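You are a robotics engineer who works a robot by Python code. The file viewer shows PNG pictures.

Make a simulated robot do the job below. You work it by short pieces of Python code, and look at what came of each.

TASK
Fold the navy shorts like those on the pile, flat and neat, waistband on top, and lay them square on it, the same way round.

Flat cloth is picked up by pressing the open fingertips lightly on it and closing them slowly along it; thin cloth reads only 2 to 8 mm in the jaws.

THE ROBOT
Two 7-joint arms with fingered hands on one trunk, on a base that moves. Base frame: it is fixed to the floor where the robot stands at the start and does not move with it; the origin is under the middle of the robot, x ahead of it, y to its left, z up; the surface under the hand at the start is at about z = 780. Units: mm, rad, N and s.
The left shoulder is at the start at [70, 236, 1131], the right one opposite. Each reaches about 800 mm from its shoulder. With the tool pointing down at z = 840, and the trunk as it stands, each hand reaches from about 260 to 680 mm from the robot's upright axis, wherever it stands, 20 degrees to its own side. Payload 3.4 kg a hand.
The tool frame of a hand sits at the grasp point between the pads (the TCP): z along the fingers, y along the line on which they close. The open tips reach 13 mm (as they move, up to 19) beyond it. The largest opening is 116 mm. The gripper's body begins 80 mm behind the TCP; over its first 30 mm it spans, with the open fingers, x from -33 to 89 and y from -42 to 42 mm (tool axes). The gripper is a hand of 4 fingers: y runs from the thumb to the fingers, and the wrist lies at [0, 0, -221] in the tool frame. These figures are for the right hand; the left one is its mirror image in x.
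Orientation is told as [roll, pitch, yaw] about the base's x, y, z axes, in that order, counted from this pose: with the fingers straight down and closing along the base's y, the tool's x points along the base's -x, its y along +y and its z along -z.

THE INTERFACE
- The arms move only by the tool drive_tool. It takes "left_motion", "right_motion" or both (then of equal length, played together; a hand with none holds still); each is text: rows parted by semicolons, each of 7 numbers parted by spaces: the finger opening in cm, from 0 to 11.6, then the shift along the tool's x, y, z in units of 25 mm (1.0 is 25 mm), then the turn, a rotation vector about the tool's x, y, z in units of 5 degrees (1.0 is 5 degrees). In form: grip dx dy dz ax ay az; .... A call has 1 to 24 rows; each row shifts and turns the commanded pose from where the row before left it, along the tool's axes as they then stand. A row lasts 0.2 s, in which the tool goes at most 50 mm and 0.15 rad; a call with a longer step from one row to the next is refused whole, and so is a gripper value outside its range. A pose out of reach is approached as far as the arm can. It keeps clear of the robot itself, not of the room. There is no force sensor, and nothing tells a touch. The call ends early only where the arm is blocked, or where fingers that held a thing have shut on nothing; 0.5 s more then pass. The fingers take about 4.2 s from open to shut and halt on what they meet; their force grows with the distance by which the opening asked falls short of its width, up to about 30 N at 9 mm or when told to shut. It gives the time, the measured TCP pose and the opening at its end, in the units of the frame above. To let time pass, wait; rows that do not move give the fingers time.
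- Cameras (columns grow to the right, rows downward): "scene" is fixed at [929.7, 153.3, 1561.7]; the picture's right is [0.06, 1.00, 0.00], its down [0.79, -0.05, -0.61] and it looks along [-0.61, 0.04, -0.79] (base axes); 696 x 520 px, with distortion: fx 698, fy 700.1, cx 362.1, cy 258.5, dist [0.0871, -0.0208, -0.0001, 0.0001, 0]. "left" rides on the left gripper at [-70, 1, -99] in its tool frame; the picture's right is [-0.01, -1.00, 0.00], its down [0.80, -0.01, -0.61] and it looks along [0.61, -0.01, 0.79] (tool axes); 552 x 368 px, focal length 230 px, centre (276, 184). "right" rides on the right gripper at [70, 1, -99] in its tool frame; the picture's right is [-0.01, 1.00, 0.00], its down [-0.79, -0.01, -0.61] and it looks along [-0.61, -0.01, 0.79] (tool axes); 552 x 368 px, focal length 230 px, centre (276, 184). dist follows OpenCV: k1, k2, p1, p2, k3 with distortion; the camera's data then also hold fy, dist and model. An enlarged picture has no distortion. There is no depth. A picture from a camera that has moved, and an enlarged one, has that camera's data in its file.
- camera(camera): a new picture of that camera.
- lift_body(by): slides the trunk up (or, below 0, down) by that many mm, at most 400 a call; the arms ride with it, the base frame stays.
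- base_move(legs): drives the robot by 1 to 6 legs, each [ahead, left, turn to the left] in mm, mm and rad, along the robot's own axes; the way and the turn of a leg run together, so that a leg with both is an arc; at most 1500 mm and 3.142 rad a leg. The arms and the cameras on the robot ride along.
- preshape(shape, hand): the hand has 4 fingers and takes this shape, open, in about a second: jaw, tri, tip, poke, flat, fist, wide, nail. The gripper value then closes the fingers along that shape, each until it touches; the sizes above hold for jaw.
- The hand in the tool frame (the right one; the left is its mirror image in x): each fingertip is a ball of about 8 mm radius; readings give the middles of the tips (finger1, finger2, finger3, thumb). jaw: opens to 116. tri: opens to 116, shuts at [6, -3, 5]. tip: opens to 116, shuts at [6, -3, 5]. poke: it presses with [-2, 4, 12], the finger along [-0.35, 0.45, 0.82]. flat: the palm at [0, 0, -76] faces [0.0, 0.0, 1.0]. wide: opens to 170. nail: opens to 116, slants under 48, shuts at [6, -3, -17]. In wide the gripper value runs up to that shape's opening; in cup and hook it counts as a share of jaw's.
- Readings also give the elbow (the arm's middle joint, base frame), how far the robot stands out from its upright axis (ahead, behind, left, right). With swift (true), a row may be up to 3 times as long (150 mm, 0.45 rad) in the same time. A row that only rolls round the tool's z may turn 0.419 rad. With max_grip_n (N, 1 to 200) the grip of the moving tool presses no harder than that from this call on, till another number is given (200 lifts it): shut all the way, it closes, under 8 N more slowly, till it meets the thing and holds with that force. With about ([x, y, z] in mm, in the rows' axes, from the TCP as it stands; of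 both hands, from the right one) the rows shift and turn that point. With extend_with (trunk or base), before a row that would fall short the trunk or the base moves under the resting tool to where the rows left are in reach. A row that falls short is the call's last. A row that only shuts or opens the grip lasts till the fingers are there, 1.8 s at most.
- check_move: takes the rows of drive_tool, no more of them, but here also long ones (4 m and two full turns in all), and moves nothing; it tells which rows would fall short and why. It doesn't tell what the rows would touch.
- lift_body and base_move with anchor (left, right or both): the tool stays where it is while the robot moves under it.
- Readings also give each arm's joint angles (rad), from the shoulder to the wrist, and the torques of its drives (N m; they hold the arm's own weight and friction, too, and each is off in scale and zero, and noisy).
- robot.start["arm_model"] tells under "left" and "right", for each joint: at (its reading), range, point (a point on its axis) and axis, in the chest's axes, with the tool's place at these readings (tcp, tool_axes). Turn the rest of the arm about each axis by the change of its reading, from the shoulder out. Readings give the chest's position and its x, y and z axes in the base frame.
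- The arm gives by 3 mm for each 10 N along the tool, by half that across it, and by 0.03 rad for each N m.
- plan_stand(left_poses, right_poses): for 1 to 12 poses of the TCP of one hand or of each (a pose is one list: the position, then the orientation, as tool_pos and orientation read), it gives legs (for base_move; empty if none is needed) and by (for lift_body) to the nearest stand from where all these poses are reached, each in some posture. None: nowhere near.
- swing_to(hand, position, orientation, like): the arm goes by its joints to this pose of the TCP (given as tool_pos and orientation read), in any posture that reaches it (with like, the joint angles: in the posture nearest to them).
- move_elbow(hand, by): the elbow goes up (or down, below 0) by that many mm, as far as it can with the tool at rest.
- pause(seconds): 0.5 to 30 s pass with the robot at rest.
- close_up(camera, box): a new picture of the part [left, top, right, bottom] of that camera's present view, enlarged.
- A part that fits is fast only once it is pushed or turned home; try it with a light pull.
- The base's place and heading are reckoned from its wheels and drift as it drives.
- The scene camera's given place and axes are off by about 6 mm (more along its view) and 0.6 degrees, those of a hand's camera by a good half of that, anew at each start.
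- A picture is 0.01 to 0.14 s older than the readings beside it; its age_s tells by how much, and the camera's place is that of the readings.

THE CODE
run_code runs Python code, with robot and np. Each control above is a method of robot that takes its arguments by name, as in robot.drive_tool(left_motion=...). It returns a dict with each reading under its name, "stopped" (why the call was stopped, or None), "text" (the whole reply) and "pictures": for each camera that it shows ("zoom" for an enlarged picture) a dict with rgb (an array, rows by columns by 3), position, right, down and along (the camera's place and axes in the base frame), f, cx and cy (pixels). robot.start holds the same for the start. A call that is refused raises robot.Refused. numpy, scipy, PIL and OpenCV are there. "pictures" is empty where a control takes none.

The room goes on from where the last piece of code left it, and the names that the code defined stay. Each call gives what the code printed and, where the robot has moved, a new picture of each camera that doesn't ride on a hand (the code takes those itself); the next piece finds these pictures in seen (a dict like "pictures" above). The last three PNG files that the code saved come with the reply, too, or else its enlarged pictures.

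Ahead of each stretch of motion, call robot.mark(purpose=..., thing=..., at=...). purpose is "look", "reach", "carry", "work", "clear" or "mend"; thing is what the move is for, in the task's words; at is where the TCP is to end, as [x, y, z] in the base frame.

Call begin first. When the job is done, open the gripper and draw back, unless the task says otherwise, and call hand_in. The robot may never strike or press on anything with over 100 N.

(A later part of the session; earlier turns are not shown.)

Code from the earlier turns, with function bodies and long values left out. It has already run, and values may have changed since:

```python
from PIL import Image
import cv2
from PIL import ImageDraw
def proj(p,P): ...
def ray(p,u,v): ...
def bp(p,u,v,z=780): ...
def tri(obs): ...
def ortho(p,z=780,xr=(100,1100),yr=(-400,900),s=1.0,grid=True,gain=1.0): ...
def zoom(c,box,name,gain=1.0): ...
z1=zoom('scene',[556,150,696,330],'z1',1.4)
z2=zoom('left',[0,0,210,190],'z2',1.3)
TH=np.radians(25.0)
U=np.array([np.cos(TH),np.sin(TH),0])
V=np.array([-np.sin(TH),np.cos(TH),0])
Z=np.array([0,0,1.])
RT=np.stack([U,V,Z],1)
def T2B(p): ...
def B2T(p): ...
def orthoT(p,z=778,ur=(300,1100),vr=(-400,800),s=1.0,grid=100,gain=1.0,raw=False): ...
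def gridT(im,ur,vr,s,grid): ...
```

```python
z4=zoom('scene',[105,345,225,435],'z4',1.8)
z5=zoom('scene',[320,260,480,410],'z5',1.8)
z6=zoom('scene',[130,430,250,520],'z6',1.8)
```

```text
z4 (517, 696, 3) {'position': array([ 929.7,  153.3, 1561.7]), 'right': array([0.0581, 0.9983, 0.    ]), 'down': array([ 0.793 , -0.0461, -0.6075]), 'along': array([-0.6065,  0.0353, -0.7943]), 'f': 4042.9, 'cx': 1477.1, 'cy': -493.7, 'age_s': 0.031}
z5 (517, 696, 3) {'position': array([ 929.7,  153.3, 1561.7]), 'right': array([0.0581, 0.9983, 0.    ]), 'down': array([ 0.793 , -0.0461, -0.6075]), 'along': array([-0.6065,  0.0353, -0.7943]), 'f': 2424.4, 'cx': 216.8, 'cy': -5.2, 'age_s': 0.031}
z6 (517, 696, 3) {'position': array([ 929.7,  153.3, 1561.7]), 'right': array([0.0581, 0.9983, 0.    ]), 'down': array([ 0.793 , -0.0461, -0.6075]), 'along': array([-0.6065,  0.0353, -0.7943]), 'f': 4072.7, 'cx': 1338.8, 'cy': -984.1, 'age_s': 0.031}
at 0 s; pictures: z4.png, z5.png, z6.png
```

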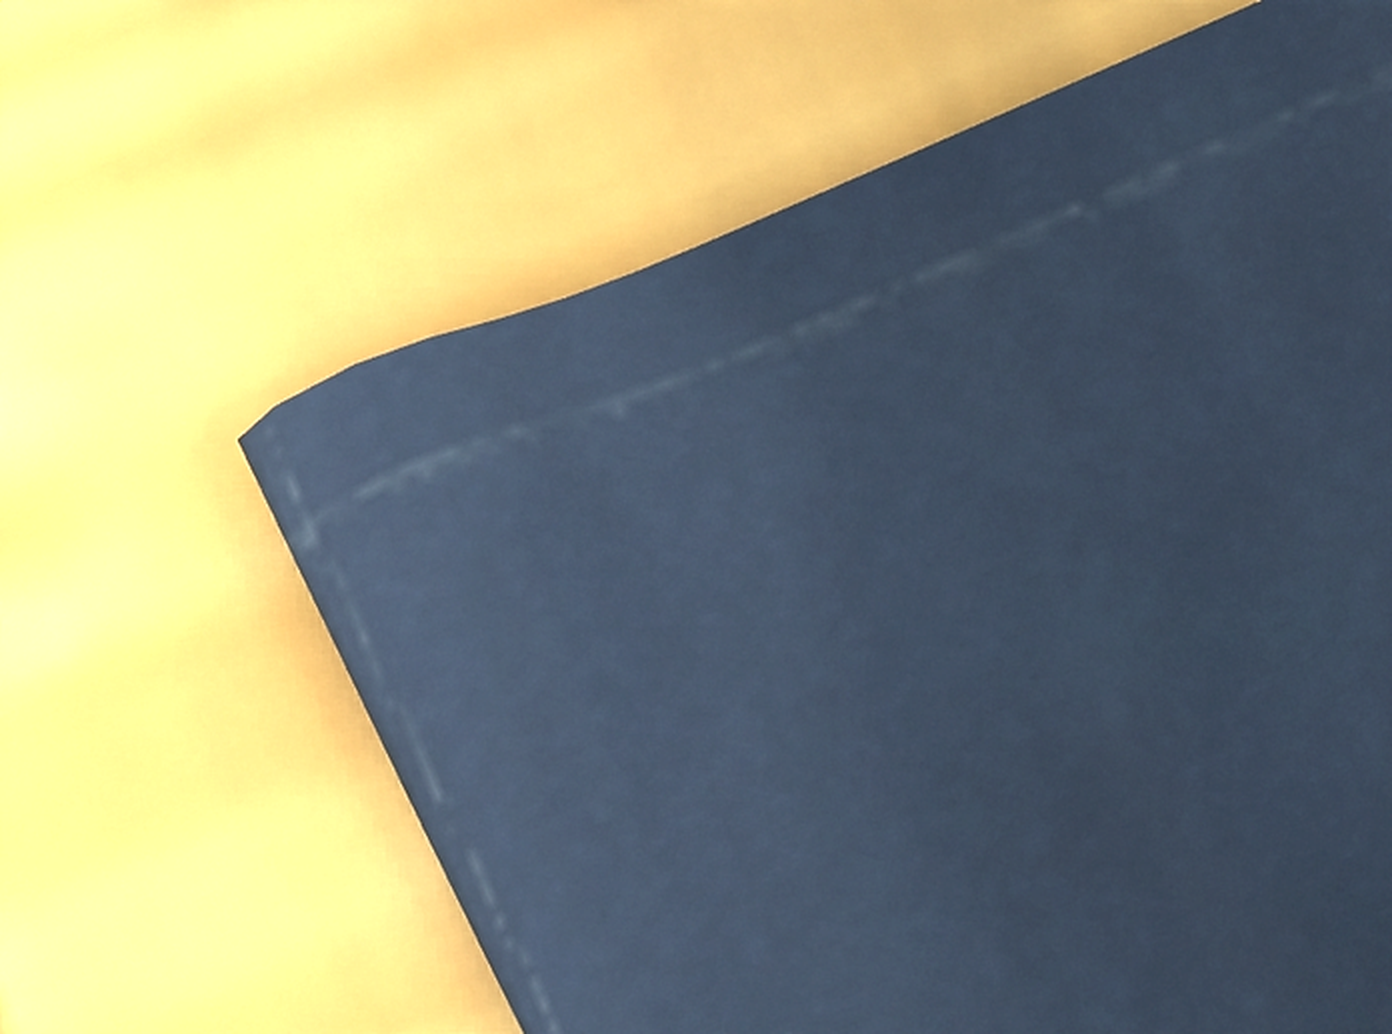

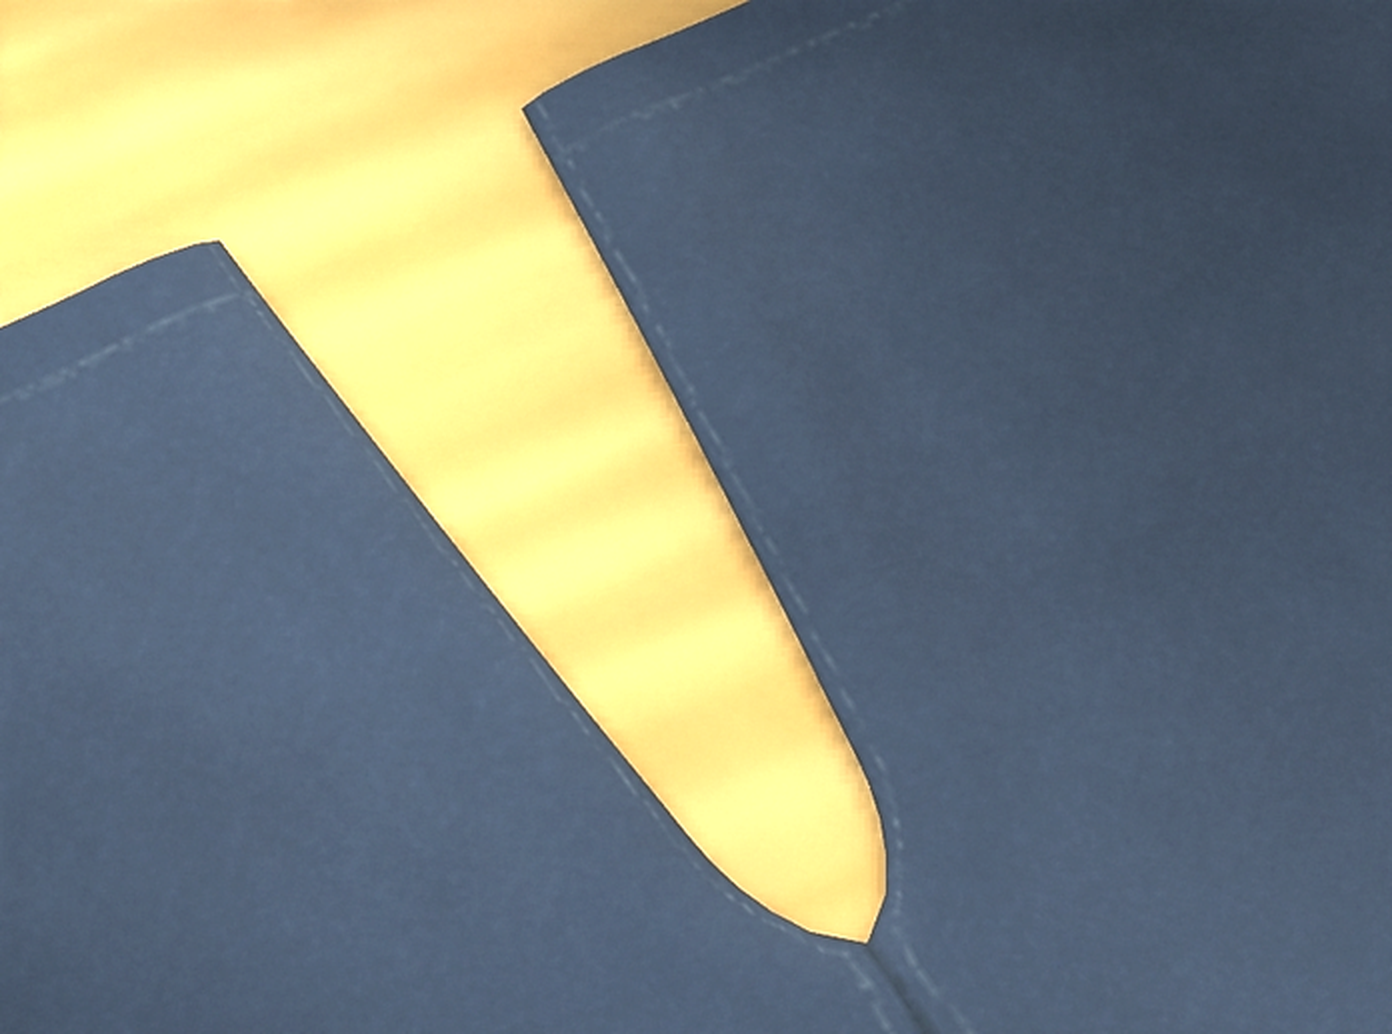

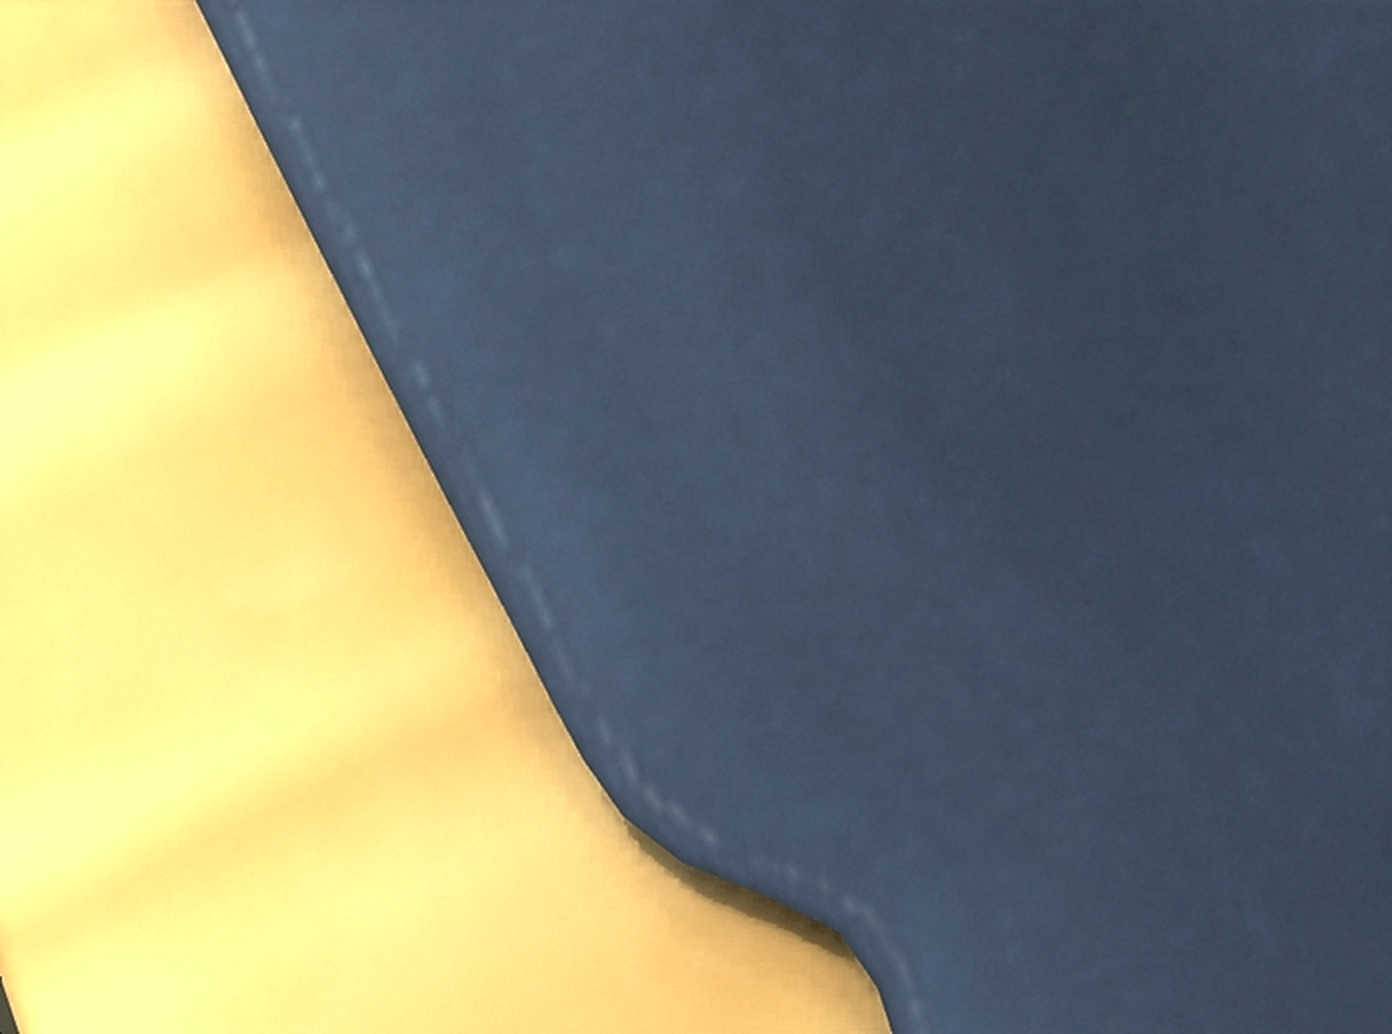

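```python
from scipy.spatial.transform import Rotation as Rot, Slerp
R0=np.diag([-1.,1,-1])
def o2R(o): return Rot.from_euler('xyz',o).as_matrix()@R0
def R2o(R): return Rot.from_matrix(R@R0).as_euler('xyz')
def Rz(d): return Rot.from_euler('z',d,degrees=True).as_matrix()
def Rx(d): return Rot.from_euler('x',d,degrees=True).as_matrix()
def Ry(d): return Rot.from_euler('y',d,degrees=True).as_matrix()
S=dict(robot.start)
def pose(h,s=None):
    s=s or S
    return np.array(s[h+'_tool_pos'],float),o2R(s[h+'_orientation'])
def rows(p0,R0_,seq):
    out=[];p,R=p0,R0_
    for (q,Q,g) in seq:
        d=R.T@(np.asarray(q)-p)/25; w=np.degrees(Rot.from_matrix(R.T@Q).as_rotvec())/5
        out.append(f"{g/10:.2f} "+" ".join(f"{x:.4f}" for x in list(d)+list(w))); p,R=np.asarray(q,float),Q
    return "; ".join(out)
def RTab(yaw=0,lean_v=0,lean_u=0):
    # tool down, closing along v (yaw 0); lean_v>0: wrist towards +v ; lean_u>0: wrist towards +u
    return RT@Rx(-lean_v)@Ry(lean_u)@Rz(yaw)@R0
def relpose(stand,pT,R):
    # pose as it would stand relative to the robot at 'stand' (u,v,heading deg rel. to u), expressed at the robot's present place
    x,y,h=S['robot x, y, heading']
    A=Rz(np.degrees(h))@Rz(-(25+stand[2]))
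    return A@(T2B(pT)-T2B([stand[0],stand[1],0]))+[x,y,0],A@R
st=(240,0,-30)
L=relpose(st,[850,-190,795],RTab()); R_=relpose(st,[450,-290,795],RTab())
print(L[0],R_[0])
r=robot.check_move(left_motion=rows(*pose('left'),[(*L,60)]),right_motion=rows(*pose('right'),[(*R_,60)]))
print(r)
print(B2T(bp(left0,72.5,250,778)))
```

```text
[623.15132668 142.82436492 795.        ] [ 327.60230535 -144.6661149   795.        ]
{'stopped': None, 'text': 'every row is in reach\nleft fingertips at the last pose, as now bent (base frame): [[606.0, 209.0, 791.0], [573.0, 189.0, 791.0], [639.0, 75.0, 791.0], [672.0, 94.0, 791.0]]\nright fingertips at the last pose, as now bent (base frame): [[277.0, -98.0, 790.0], [310.0, -79.0, 790.0], [376.0, -193.0, 790.0], [344.0, -212.0, 790.0]]', 'every row is in reach': '', 'left fingertips at the last pose, as now bent (base frame)': [[606.0, 209.0, 791.0], [573.0, 189.0, 791.0], [639.0, 75.0, 791.0], [672.0, 94.0, 791.0]], 'right fingertips at the last pose, as now bent (base frame)': [[277.0, -98.0, 790.0], [310.0, -79.0, 790.0], [376.0, -193.0, 790.0], [344.0, -212.0, 790.0]], 'pictures': {}}
[339.60377841 845.1210413  778.        ]
at 0 s; pictures: scene
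```

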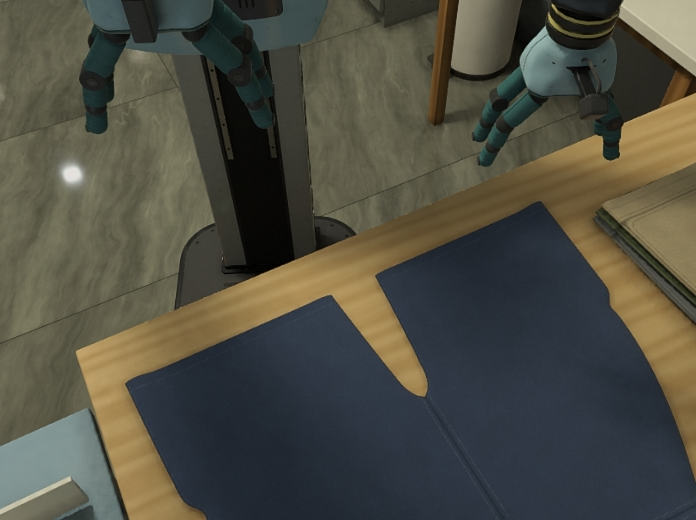

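```python
def chk(Ls,Rs,g=60):
    kw={}
    if Ls: kw['left_motion']=rows(*pose('left'),[(*a,g) for a in Ls])
    if Rs: kw['right_motion']=rows(*pose('right'),[(*a,g) for a in Rs])
    try:
        t=robot.check_move(**kw)['text']
    except robot.Refused as e: return 'REF '+str(e)
    return ' | '.join(l for l in t.split('\n') if 'fingertips' not in l)
stA=(240,0,-30)
LA=relpose(stA,[850,-190,795],RTab()); RA=relpose(stA,[450,-290,795],RTab())
for stB in [(200,330,-35),(200,400,-40),(220,400,-45),(180,300,-25),(200,250,-25),(220,450,-45),(200,350,-45)]:
  for lean in [0,25]:
    LB=relpose(stB,[850,190,805],RTab(lean_v=lean)); RB=relpose(stB,[450,300,805],RTab(lean_v=lean))
    print(stB,lean,LB[0].round(),RB[0].round(),chk([LA,LB],[RA,RB])[:330])
```

```text
(200, 330, -35) 0 [612. 260. 805.] [222. 120. 805.] every row is in reach
(200, 330, -35) 25 [612. 260. 805.] [222. 120. 805.] right hand would fall short: row 2 (row 2: the arm would meet the robot's body; short by 30.0 mm and 0.052 rad; no clear posture reaches the last pose from here; it does with the base -71.0 mm ahead and 71.0 to the left; it does with the tool turned by [0.052, 0.244, -0.07] rad about the base axes; with extend_with the robot loo
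(200, 400, -40) 0 [632. 259. 805.] [256.  85. 805.] every row is in reach
(200, 400, -40) 25 [632. 259. 805.] [256.  85. 805.] every row is in reach
(220, 400, -45) 0 [593. 299. 805.] [233.  93. 805.] every row is in reach
(220, 400, -45) 25 [593. 299. 805.] [233.  93. 805.] right hand would fall short: row 2 (row 2: the arm would meet the robot's body; short by 5.0 mm and 0.017 rad; the last pose is in reach with the trunk moved by 50.0 mm; with extend_with the robot looks for a place from which the rows are in reach)
(180, 300, -25) 0 [653. 186. 805.] [245. 115. 805.] left hand would fall short: row 2 (row 2: the arm is stretched; short by 31.0 mm and 0.035 rad; no clear posture reaches the last pose from here; it does with the base 100.0 mm ahead and 0.0 to the left; it does with the tool turned by [0.227, -0.471, 0.0] rad about the base axes; with extend_with the robot looks for a place fro
(180, 300, -25) 25 [653. 186. 805.] [245. 115. 805.] right hand would fall short: row 2 (row 2: the arm would meet the robot's body; short by 21.0 mm and 0.035 rad; no clear posture reaches the last pose from here; it does with the base 0.0 mm ahead and 100.0 to the left; it does with the tool turned by [0.105, 0.227, -0.07] rad about the base axes; with extend_with the robot look
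(200, 250, -25) 0 [614. 223. 805.] [205. 152. 805.] every row is in reach
(200, 250, -25) 25 [614. 223. 805.] [205. 152. 805.] right hand would fall short: row 2 (row 2: the arm would meet the robot's body; short by 60.0 mm and 0.087 rad; no clear posture reaches the last pose from here; it does with the base -71.0 mm ahead and 71.0 to the left; it does with the tool turned by [0.192, 0.454, -0.157] rad about the base axes; with extend_with the robot lo
(220, 450, -45) 0 [629. 264. 805.] [269.  58. 805.] every row is in reach
(220, 450, -45) 25 [629. 264. 805.] [269.  58. 805.] every row is in reach
(200, 350, -45) 0 [572. 349. 805.] [212. 143. 805.] every row is in reach
(200, 350, -45) 25 [572. 349. 805.] [212. 143. 805.] right hand would fall short: row 2 (row 2: the arm would meet the robot's body; short by 47.0 mm and 0.07 rad; no clear posture reaches the last pose from here; it does with the base -71.0 mm ahead and 71.0 to the left; it does with the tool turned by [0.192, 0.192, 0.0] rad about the base axes; with extend_with the robot looks
at 0 s; pictures: scene
```

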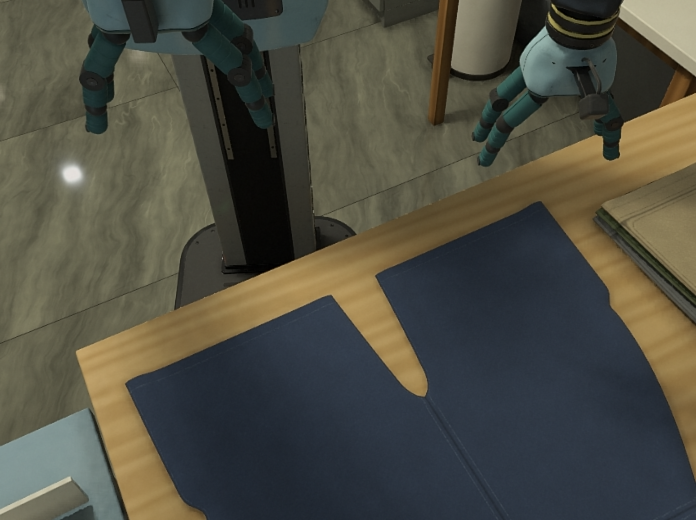

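```python
CMD={h:pose(h) for h in ['left','right']}
GR={'left':116,'right':116}
def ease(n):
    t=np.arange(1,n+1)/n
    return t*t*(3-2*t)
def line(a,b,n,g,e=True):
    (p,R),(q,Q)=a,b
    sl=Slerp([0,1],Rot.from_matrix([R,Q])); ts=ease(n) if e else np.arange(1,n+1)/n
    return [(p+(np.asarray(q)-p)*t,sl(t).as_matrix(),g) for t in ts]
def upd(r):
    for k,v in r.items():
        if k not in('pictures',): S[k]=v
def rep():
    print('t',S['time_s'],'stopped',S.get('stopped'),'base',B2T([*S['robot x, y, heading'][:2],0])[:2].round(1),round(np.degrees(S['robot x, y, heading'][2])-25,1),'chest z',S['chest position'][2])
    for h in ['left','right']:
        p,R=pose(h); c,C=CMD[h]
        print(h,'T',B2T(p).round(1),'err',B2T(p-c).round(1),np.degrees(B2T(Rot.from_matrix(R@C.T).as_rotvec())).round(2),'grip',S[h+'_grip_width'],'tips',S[h+'_fingertips'])
        print('   q',S[h+'_joint angles'],'tau',S[h+'_joint torques'],'elb',B2T(S[h+'_elbow']).round())
def drive(L=None,R=None,check=False,**kw):
    if L: kw['left_motion']=rows(*CMD['left'],L)
    if R: kw['right_motion']=rows(*CMD['right'],R)
    if check:
        t=robot.check_move(**kw)['text']; return ' | '.join(l for l in t.split('\n') if 'fingertips' not in l)
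    r=robot.drive_tool(**kw); upd(r)
    for h,s in (('left',L),('right',R)):
        if s: CMD[h]=(np.array(s[-1][0],float),s[-1][1]); GR[h]=s[-1][2]
    if r['stopped']: print('STOPPED',r['text'])
    rep(); return r
def cam(c,name=None,sc=2,gain=1.0):
    p=robot.camera(camera=c)['pictures'][c]
    if name:
        im=Image.fromarray(np.clip(p['rgb']*gain,0,255).astype(np.uint8)); im.resize((im.width*sc,im.height*sc),Image.LANCZOS).save(name+'.png')
    return p
stA=(270,50,-35)
tgt=relpose(stA,[452,-280,980],RTab())
print(tgt[0])
seq=line(CMD['right'],tgt,11,60)
print(drive(R=seq,check=True))
robot.mark(purpose='reach',thing='navy shorts, right hem corner',at=[float(x) for x in tgt[0]])
r=drive(R=seq)
right1=cam('right','r1',gain=1.3)
```

```text
[ 339.16216045 -164.41342035  980.        ]
every row is in reach
t 3.4 stopped None base [0.5 0.3] -24.8 chest z 1132.2
left T [ 513.5  182.2 1047.8] err [-0.1 -0.3  0.4] [-0.1   0.05  0.  ] grip 115.8 tips [[-19.0, 65.5, 5.4], [18.5, 66.4, 4.5], [19.0, -65.5, 5.2], [-19.6, -65.8, 4.5]]
   q [2.625, 1.393, -2.271, 1.936, -1.292, 1.836, -1.051] tau [5.87, -8.11, 6.49, -1.64, -0.06, -0.13, 0.05] elb [ 321.  403. 1184.]
right T [ 236.1 -293.2  980.3] err [-1.8 -0.9  0.3] [ 0.27 -0.19  0.01] grip 59.6 tips [[18.5, 38.1, 5.3], [-19.8, 38.6, 4.1], [-19.5, -38.4, 4.5], [19.2, -37.1, 4.5]]
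   q [2.443, 0.897, -2.199, 2.325, 2.021, -1.312, -0.983] tau [8.71, -2.81, 4.67, -3.55, -0.13, -0.08, 0.15] elb [ 1.000e+00 -4.800e+02  1.266e+03]
at 3 s; pictures: scene, r1.png
```

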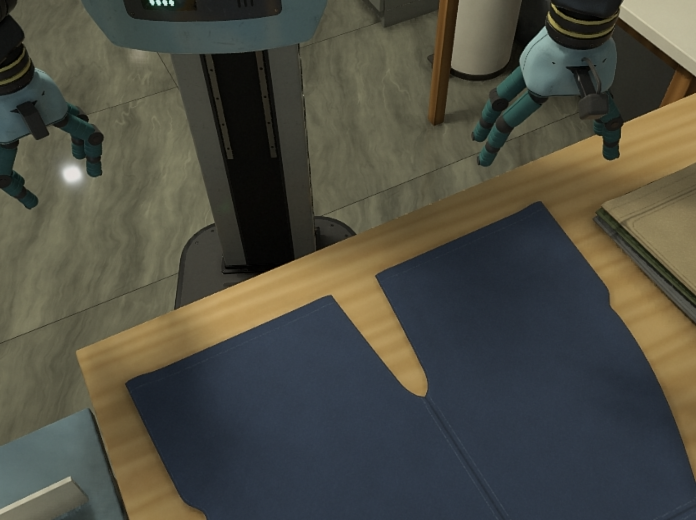

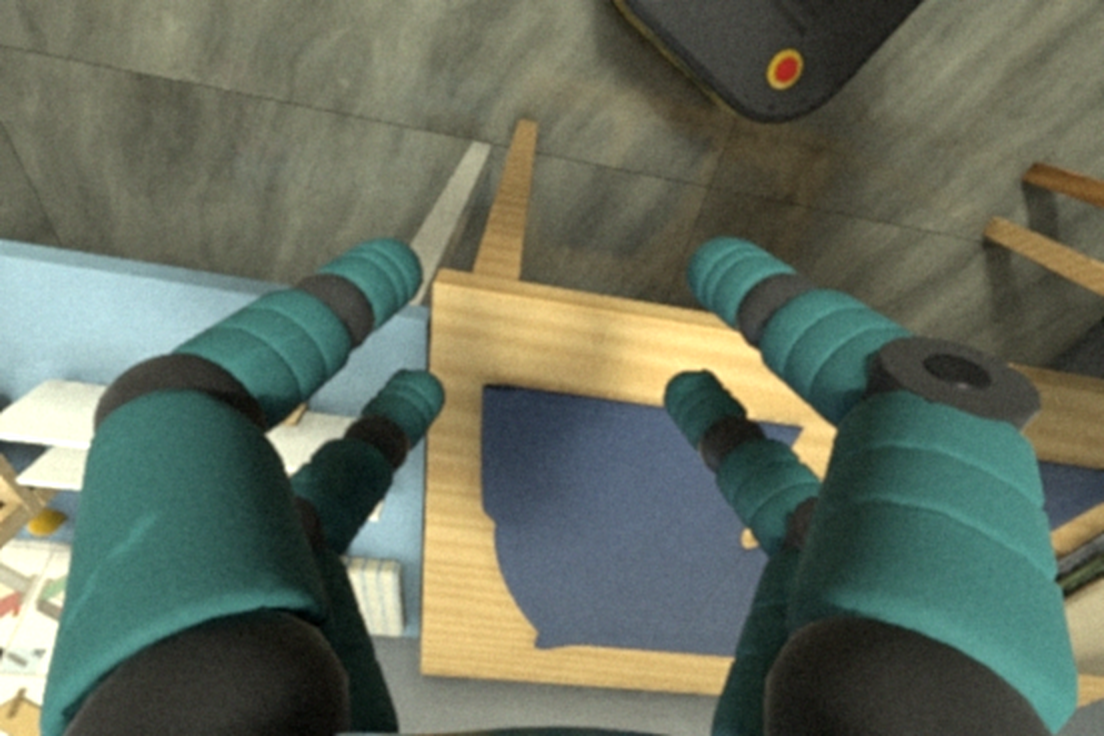

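```python
for nm,(u,v,z) in dict(legL=(519,118,0),legR=(538,122,0),leftleg=(988,218,0),leftleg2=(982,232,0),corner=(435,280,778),b1=(612,0,186),b2=(690,72,186),b3=(745,116,186),b4=(775,122,186),b5=(815,108,186),b6=(920,5,186)).items():
    P=bp(right1,u/2,v/2,z); print(nm,B2T(P).round(),P.round())
orthoT(right1,z=0,ur=(-100,900),vr=(-600,900),s=0.8,grid=100,gain=1.3).save('a.png')
print(B2T(tri([(right1,483/2,385/2),(right0,204,72.5)])[0]),B2T(tri([(right1,483/2,385/2),(scene0,125.5,384)])[0]))
```

```text
legL [ 347. -339.    0.] [ 458. -161.    0.]
legR [ 348. -299.    0.] [ 442. -124.    0.]
leftleg [373. 787.   0.] [  5. 871.   0.]
leftleg2 [405. 798.   0.] [ 30. 894.   0.]
corner [ 330. -361.  778.] [ 452. -188.  778.]
b1 [ 135. -214.  186.] [ 212. -137.  186.]
b2 [203. -65. 186.] [211.  27. 186.]
b3 [248.  51. 186.] [204. 151. 186.]
b4 [248. 107. 186.] [180. 202. 186.]
b5 [217. 164. 186.] [127. 241. 186.]
b6 [ 62. 252. 186.] [-51. 255. 186.]
[ 412.54435252 -316.42805328  787.54693657] [ 416.63398814 -318.33714896  785.01985543]
at 3 s; pictures: a.png
```

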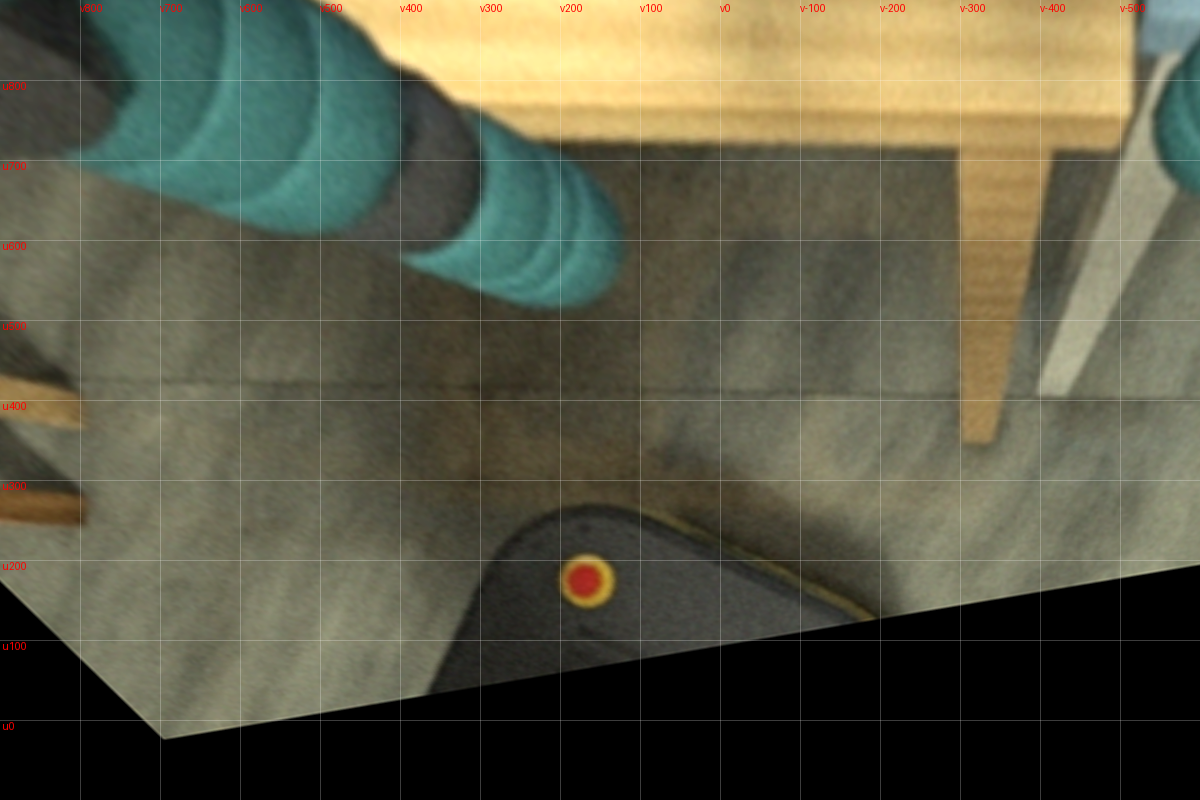

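```python
def basepose():
    x,y,h=S['robot x, y, heading']; return np.array([x,y,0.]),h
def leg_to(st):
    b,h=basepose(); d=Rz(-np.degrees(h))@(T2B([st[0],st[1],0])-b); a=np.radians(25+st[2])-h
    if abs(a)>1e-4:
        M=np.array([[np.sin(a),-(1-np.cos(a))],[1-np.cos(a),np.sin(a)]])/a
        w=np.linalg.solve(M,d[:2])
    else: w=d[:2]
    return [round(float(w[0]),1),round(float(w[1]),1),round(float(a),4)]
def bmove(legs,**kw):
    b0,h0=basepose()
    r=robot.base_move(legs=legs,**kw); upd(r)
    b1,h1=basepose(); A=Rz(np.degrees(h1-h0))
    for h in CMD:
        if kw.get('anchor') in (h,'both'): continue
        CMD[h]=(A@(CMD[h][0]-b0)+b1,A@CMD[h][1])
    if r['stopped']: print('STOPPED',r['text'])
    rep(); return r
lg=leg_to(stA); print(lg)
robot.mark(purpose='reach',thing='navy shorts, right side edge',at=[float(x) for x in T2B([452,-280,980])])
r=bmove([lg])
left2=cam('left','l2',gain=1.2); right2=cam('right','r2',gain=1.3)
```

```text
[209.1, 177.7, -0.1775]
t 6.0 stopped None base [264.   43.4] -35.7 chest z 1132.2
left T [ 801.9  131.1 1048.1] err [-0.3  5.1  0.7] [-0.   -0.    0.23] grip 115.8 tips [[-19.0, 65.5, 5.4], [18.5, 66.4, 4.5], [19.0, -65.5, 5.2], [-19.6, -65.8, 4.5]]
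   q [2.625, 1.393, -2.271, 1.936, -1.292, 1.836, -1.051] tau [5.08, -8.27, 6.15, -1.65, 0.0, -0.2, 0.04] elb [ 653.  384. 1184.]
right T [ 442.4 -285.4  980.5] err [0.2 3.2 0.5] [ 0.23 -0.17  0.24] grip 59.6 tips [[18.5, 38.1, 5.3], [-19.8, 38.6, 4.1], [-19.5, -38.4, 4.5], [19.2, -37.1, 4.5]]
   q [2.443, 0.895, -2.199, 2.325, 2.021, -1.312, -0.983] tau [7.47, -2.97, 5.02, -4.0, -0.12, -0.01, 0.07] elb [ 177. -427. 1266.]
at 6 s; pictures: scene, l2.png, r2.png
```

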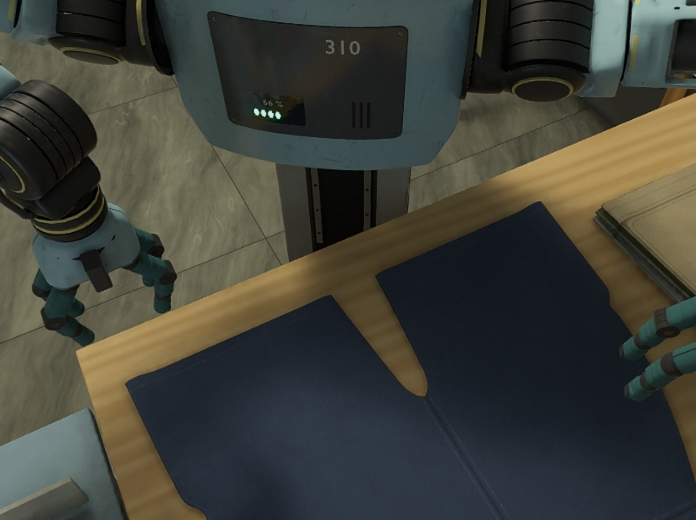

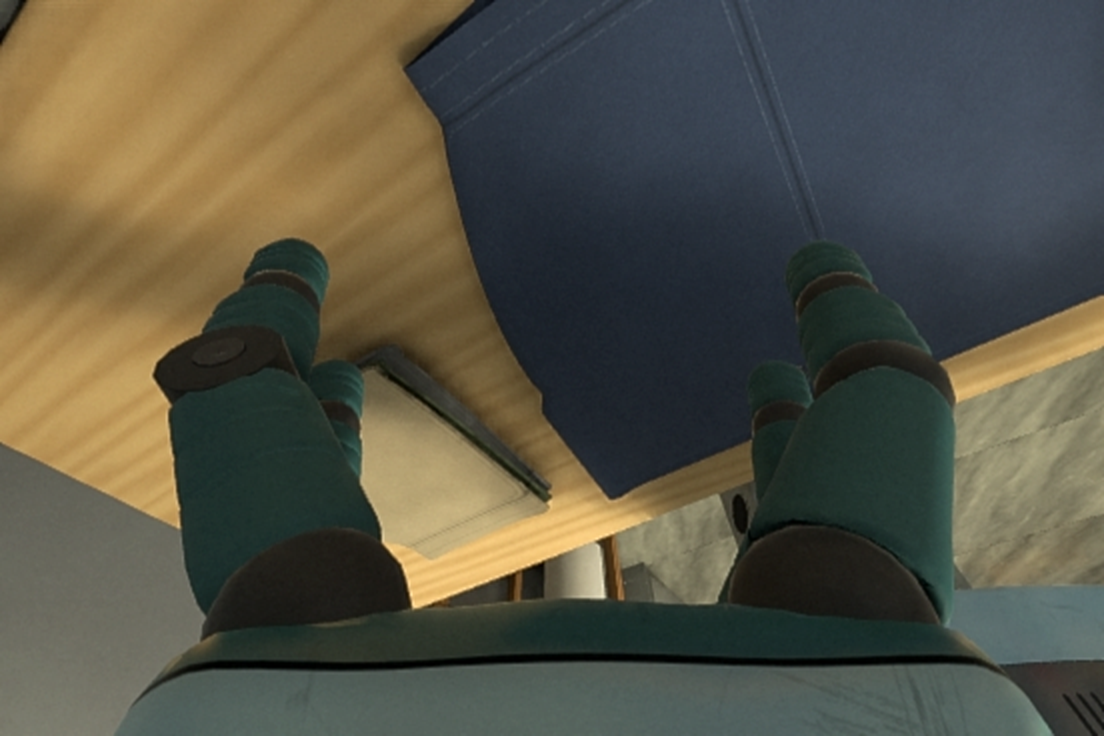

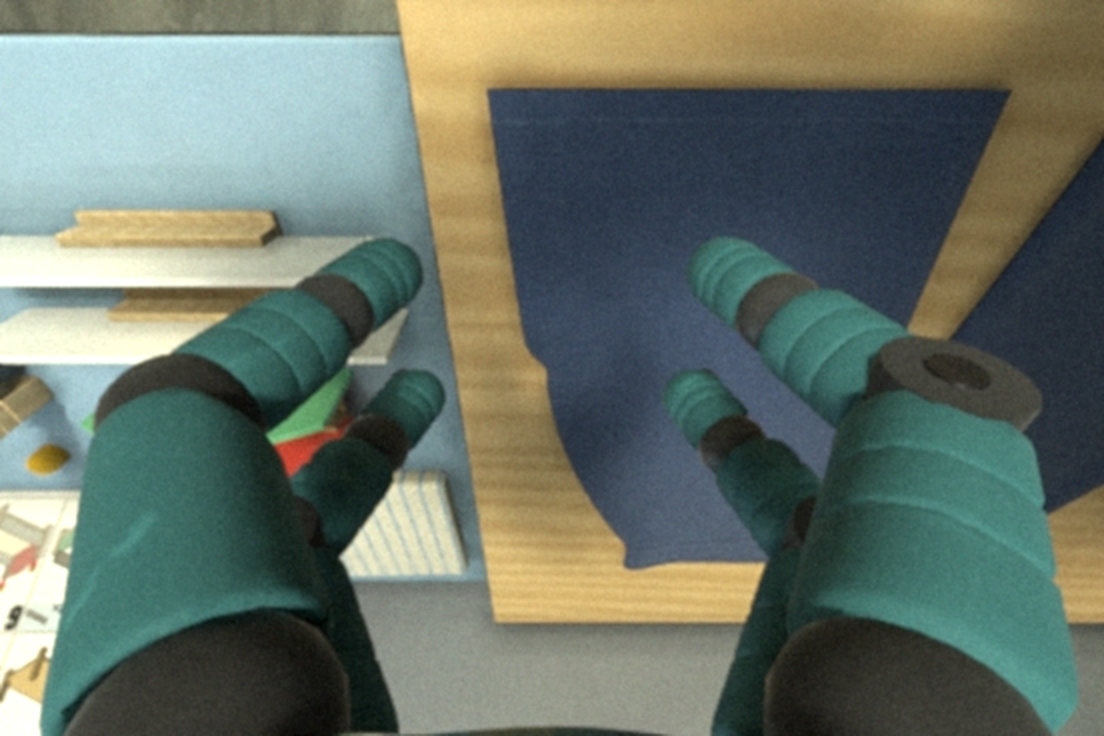

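```python
def sync():
    for h in CMD: CMD[h]=pose(h)
sync()
print(S['chest axes'],S['chest position'])
z7=zoom('left',[165,160,315,290],'z7',1.4)
z8=zoom('left',[170,0,290,80],'z8',1.6)
a=orthoT(left2,z=780,ur=(300,1000),vr=(-400,700),s=1.2,grid=50,gain=1.3);a.save('a.png')
```

```text
[[0.9831, -0.1832, -0.0015], [0.1832, 0.9831, -0.0004], [0.0015, 0.0001, 1.0]] [221.8, 153.4, 1132.2]
z7 (368, 552, 3) {'position': array([ 740.3,  446.2, 1147.2]), 'right': array([-0.1726, -0.985 , -0.0012]), 'down': array([-0.7798,  0.1359,  0.611 ]), 'along': array([-0.6018,  0.1064, -0.7916]), 'f': 650.5, 'cx': 377.9, 'cy': 67.9, 'age_s': 0.051}
z8 (368, 552, 3) {'position': array([ 740.3,  446.2, 1147.2]), 'right': array([-0.1726, -0.985 , -0.0012]), 'down': array([-0.7798,  0.1359,  0.611 ]), 'along': array([-0.6018,  0.1064, -0.7916]), 'f': 1057.0, 'cx': 487.6, 'cy': 846.4, 'age_s': 0.051}
at 6 s; pictures: z7.png, z8.png, a.png
```

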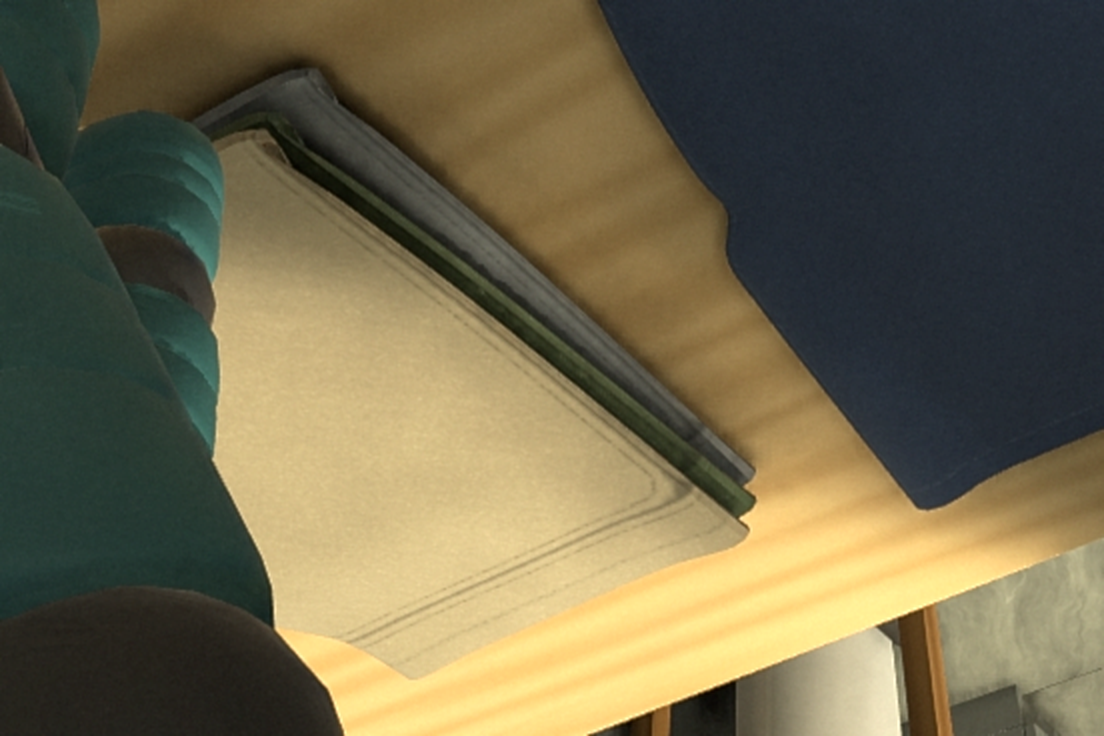

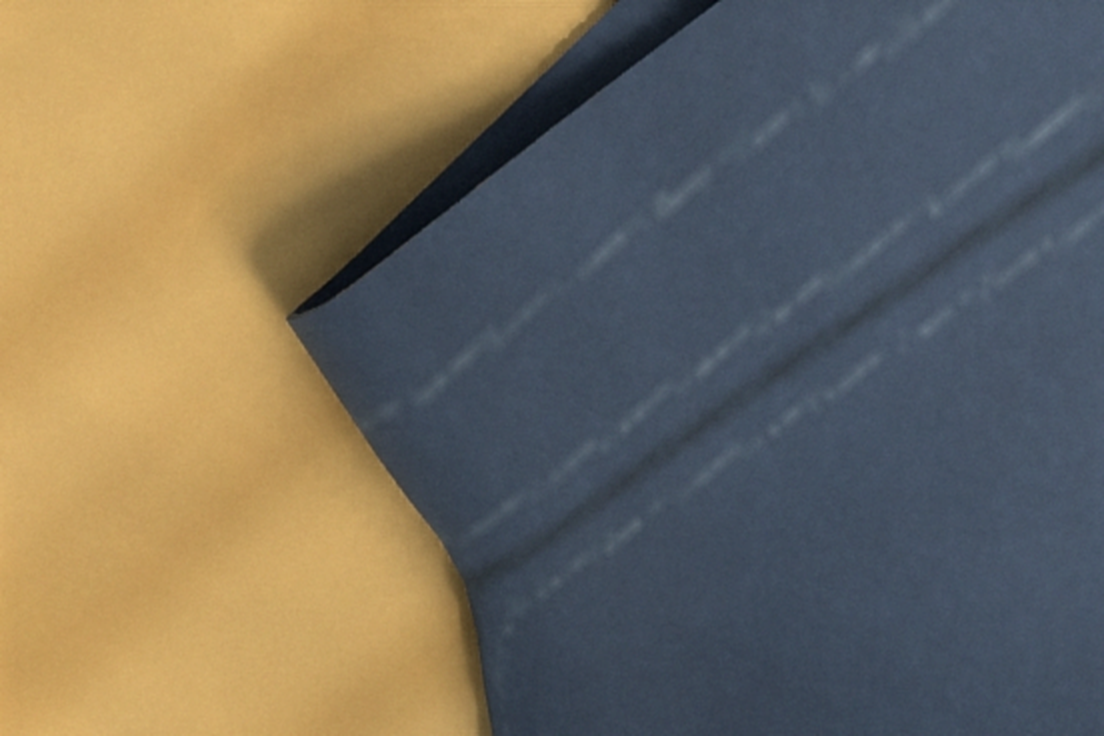

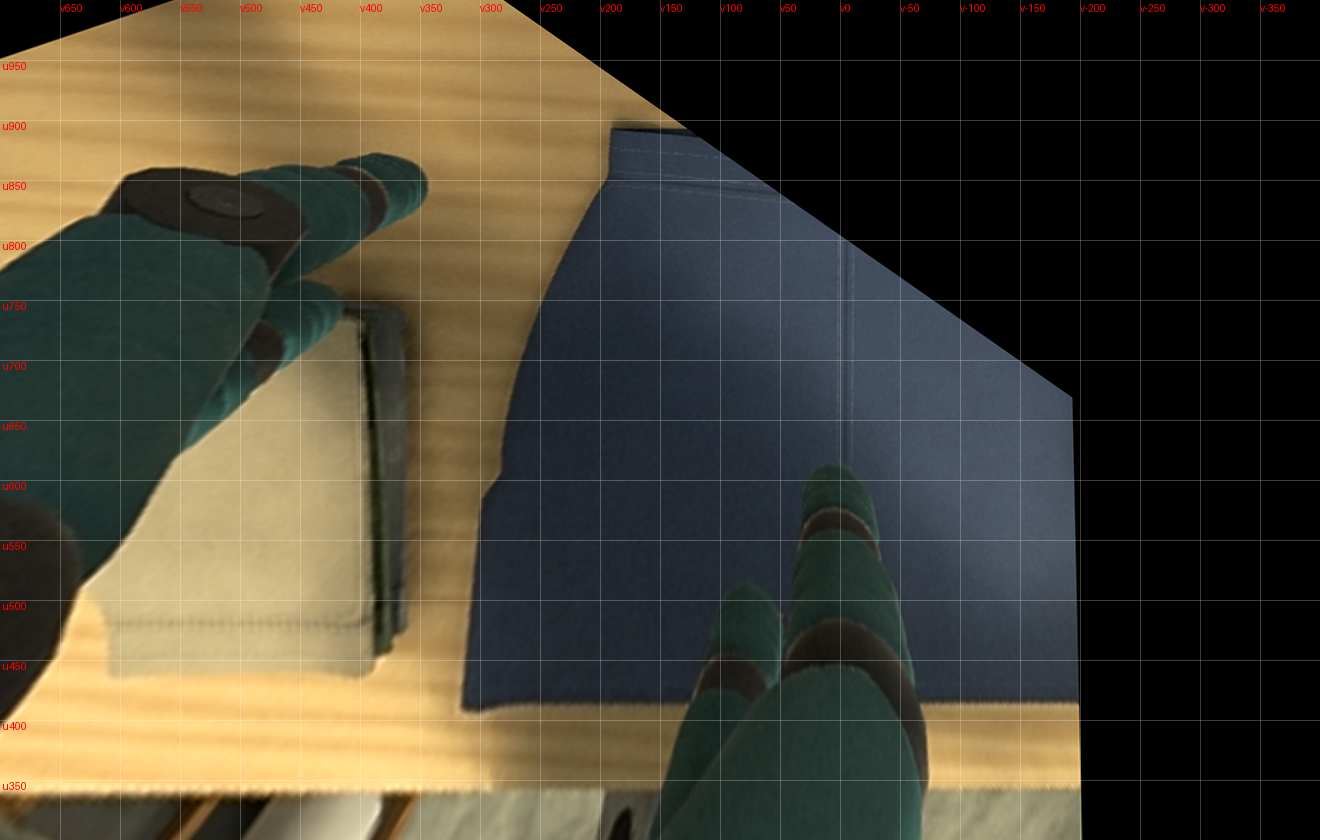

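```python
a=orthoT(right2,z=782,ur=(330,1000),vr=(-400,100),s=1.6,grid=50,gain=1.3);a.save('a.png')
print(B2T(tri([(right1,483/2,385/2),(right2,488/2,89/2)])[0]),B2T(tri([(right0,204,72.5),(right2,488/2,89/2)])[0]))
print(B2T(tri([(right1,801/2,426/2),(right2,1011/2,90/2)])[0]))
print('pile', [ (B2T(X).round(1),e) for X,e in [tri([(z7,750/2,530/2),(z2,703/2,555/2)]),tri([(z7,690/2,492/2),(z2,630/2,476/2)]),tri([(z7,343/2,641/2),(z2,272/2,641/2)]),tri([(z7,755/2,472/2),(z2,733/2,524/2)])]])
print(B2T(bp(z7,245/2,130/2,812)),B2T(bp(z7,412/2,680/2,812)),B2T(bp(z7,750/2,530/2,812)),B2T(bp(z7,315/2,68/2,785)))
```

```text
[ 402.80293101 -317.7842608   801.18216306] [ 410.24728009 -322.41867411  758.37432024]
[408.31249316 -43.91012062 797.97099206]
pile [(array([484. , 359.2, 820. ]), [array([-1.8,  1.4]), array([ 2.2, -0.9])]), (array([523.5, 360.3, 824.7]), [array([-1.7,  1.3]), array([ 2.1, -0.8])]), (array([529.1, 548.1, 827.5]), [array([-1.2,  1.4]), array([ 1.9, -0.9])]), (array([481.9, 357.7, 789.3]), [array([-1.3,  1. ]), array([ 1.5, -0.6])])]
[744.36682223 374.68877955 812.        ] [471.12514131 565.05127795 812.        ] [475.57860939 363.23954116 812.        ] [739.56015218 357.74289244 785.        ]
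at 6 s; pictures: a.png
```

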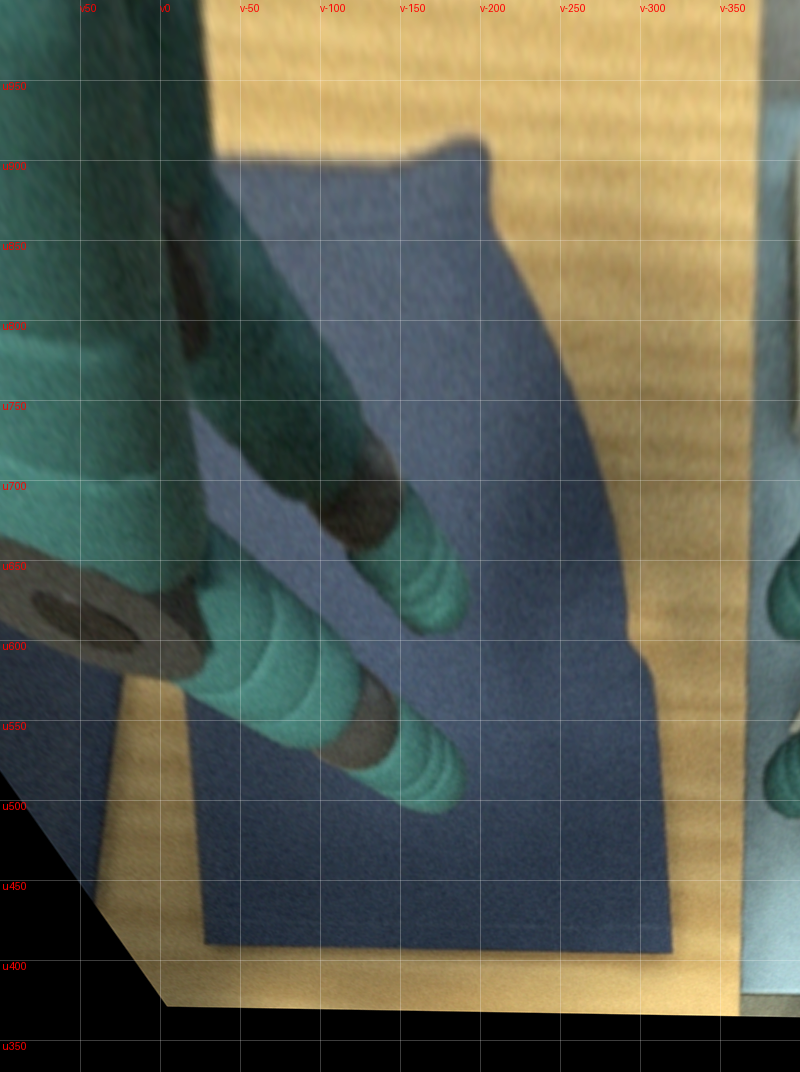

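```python
Lt=(T2B([838,-168,860]),RTab()); Rt=(T2B([448,-280,860]),RTab())
n=12
sL=line(CMD['left'],Lt,n,56); sR=line(CMD['right'],Rt,n,56)
print(drive(sL,sR,check=True))
robot.mark(purpose='reach',thing='navy shorts, right waist corner and hem corner',at=[float(x) for x in Lt[0]])
r=drive(sL,sR)
left3=cam('left','l3',gain=1.3); right3=cam('right','r3',gain=1.3)
```

```text
every row is in reach
t 9.7 stopped None base [264.1  43.5] -35.7 chest z 1132.9
left T [ 837.9 -168.   860.5] err [-0.1 -0.   0.5] [ 0.11  0.17 -0.19] grip 55.5 tips [[-18.1, 36.1, 5.0], [19.3, 35.5, 4.9], [19.3, -36.0, 5.8], [-19.0, -35.8, 4.9]]
   q [1.759, 0.342, -2.117, 1.065, -1.164, 1.253, -0.346] tau [12.91, -0.23, 5.34, -2.77, 0.01, -0.07, 0.04] elb [ 713.   99. 1168.]
right T [ 448.5 -279.9  859.7] err [ 0.5  0.1 -0.3] [ 0.23  0.11 -0.02] grip 55.9 tips [[18.2, 35.7, 5.2], [-18.3, 35.9, 5.2], [-19.0, -35.8, 5.5], [18.2, -36.5, 3.7]]
   q [2.012, 0.852, -2.206, 2.327, 1.587, -1.161, -0.812] tau [9.39, -2.03, 5.19, -1.85, -0.21, 0.06, 0.09] elb [ 225. -450. 1202.]
at 10 s; pictures: scene, l3.png, r3.png
```

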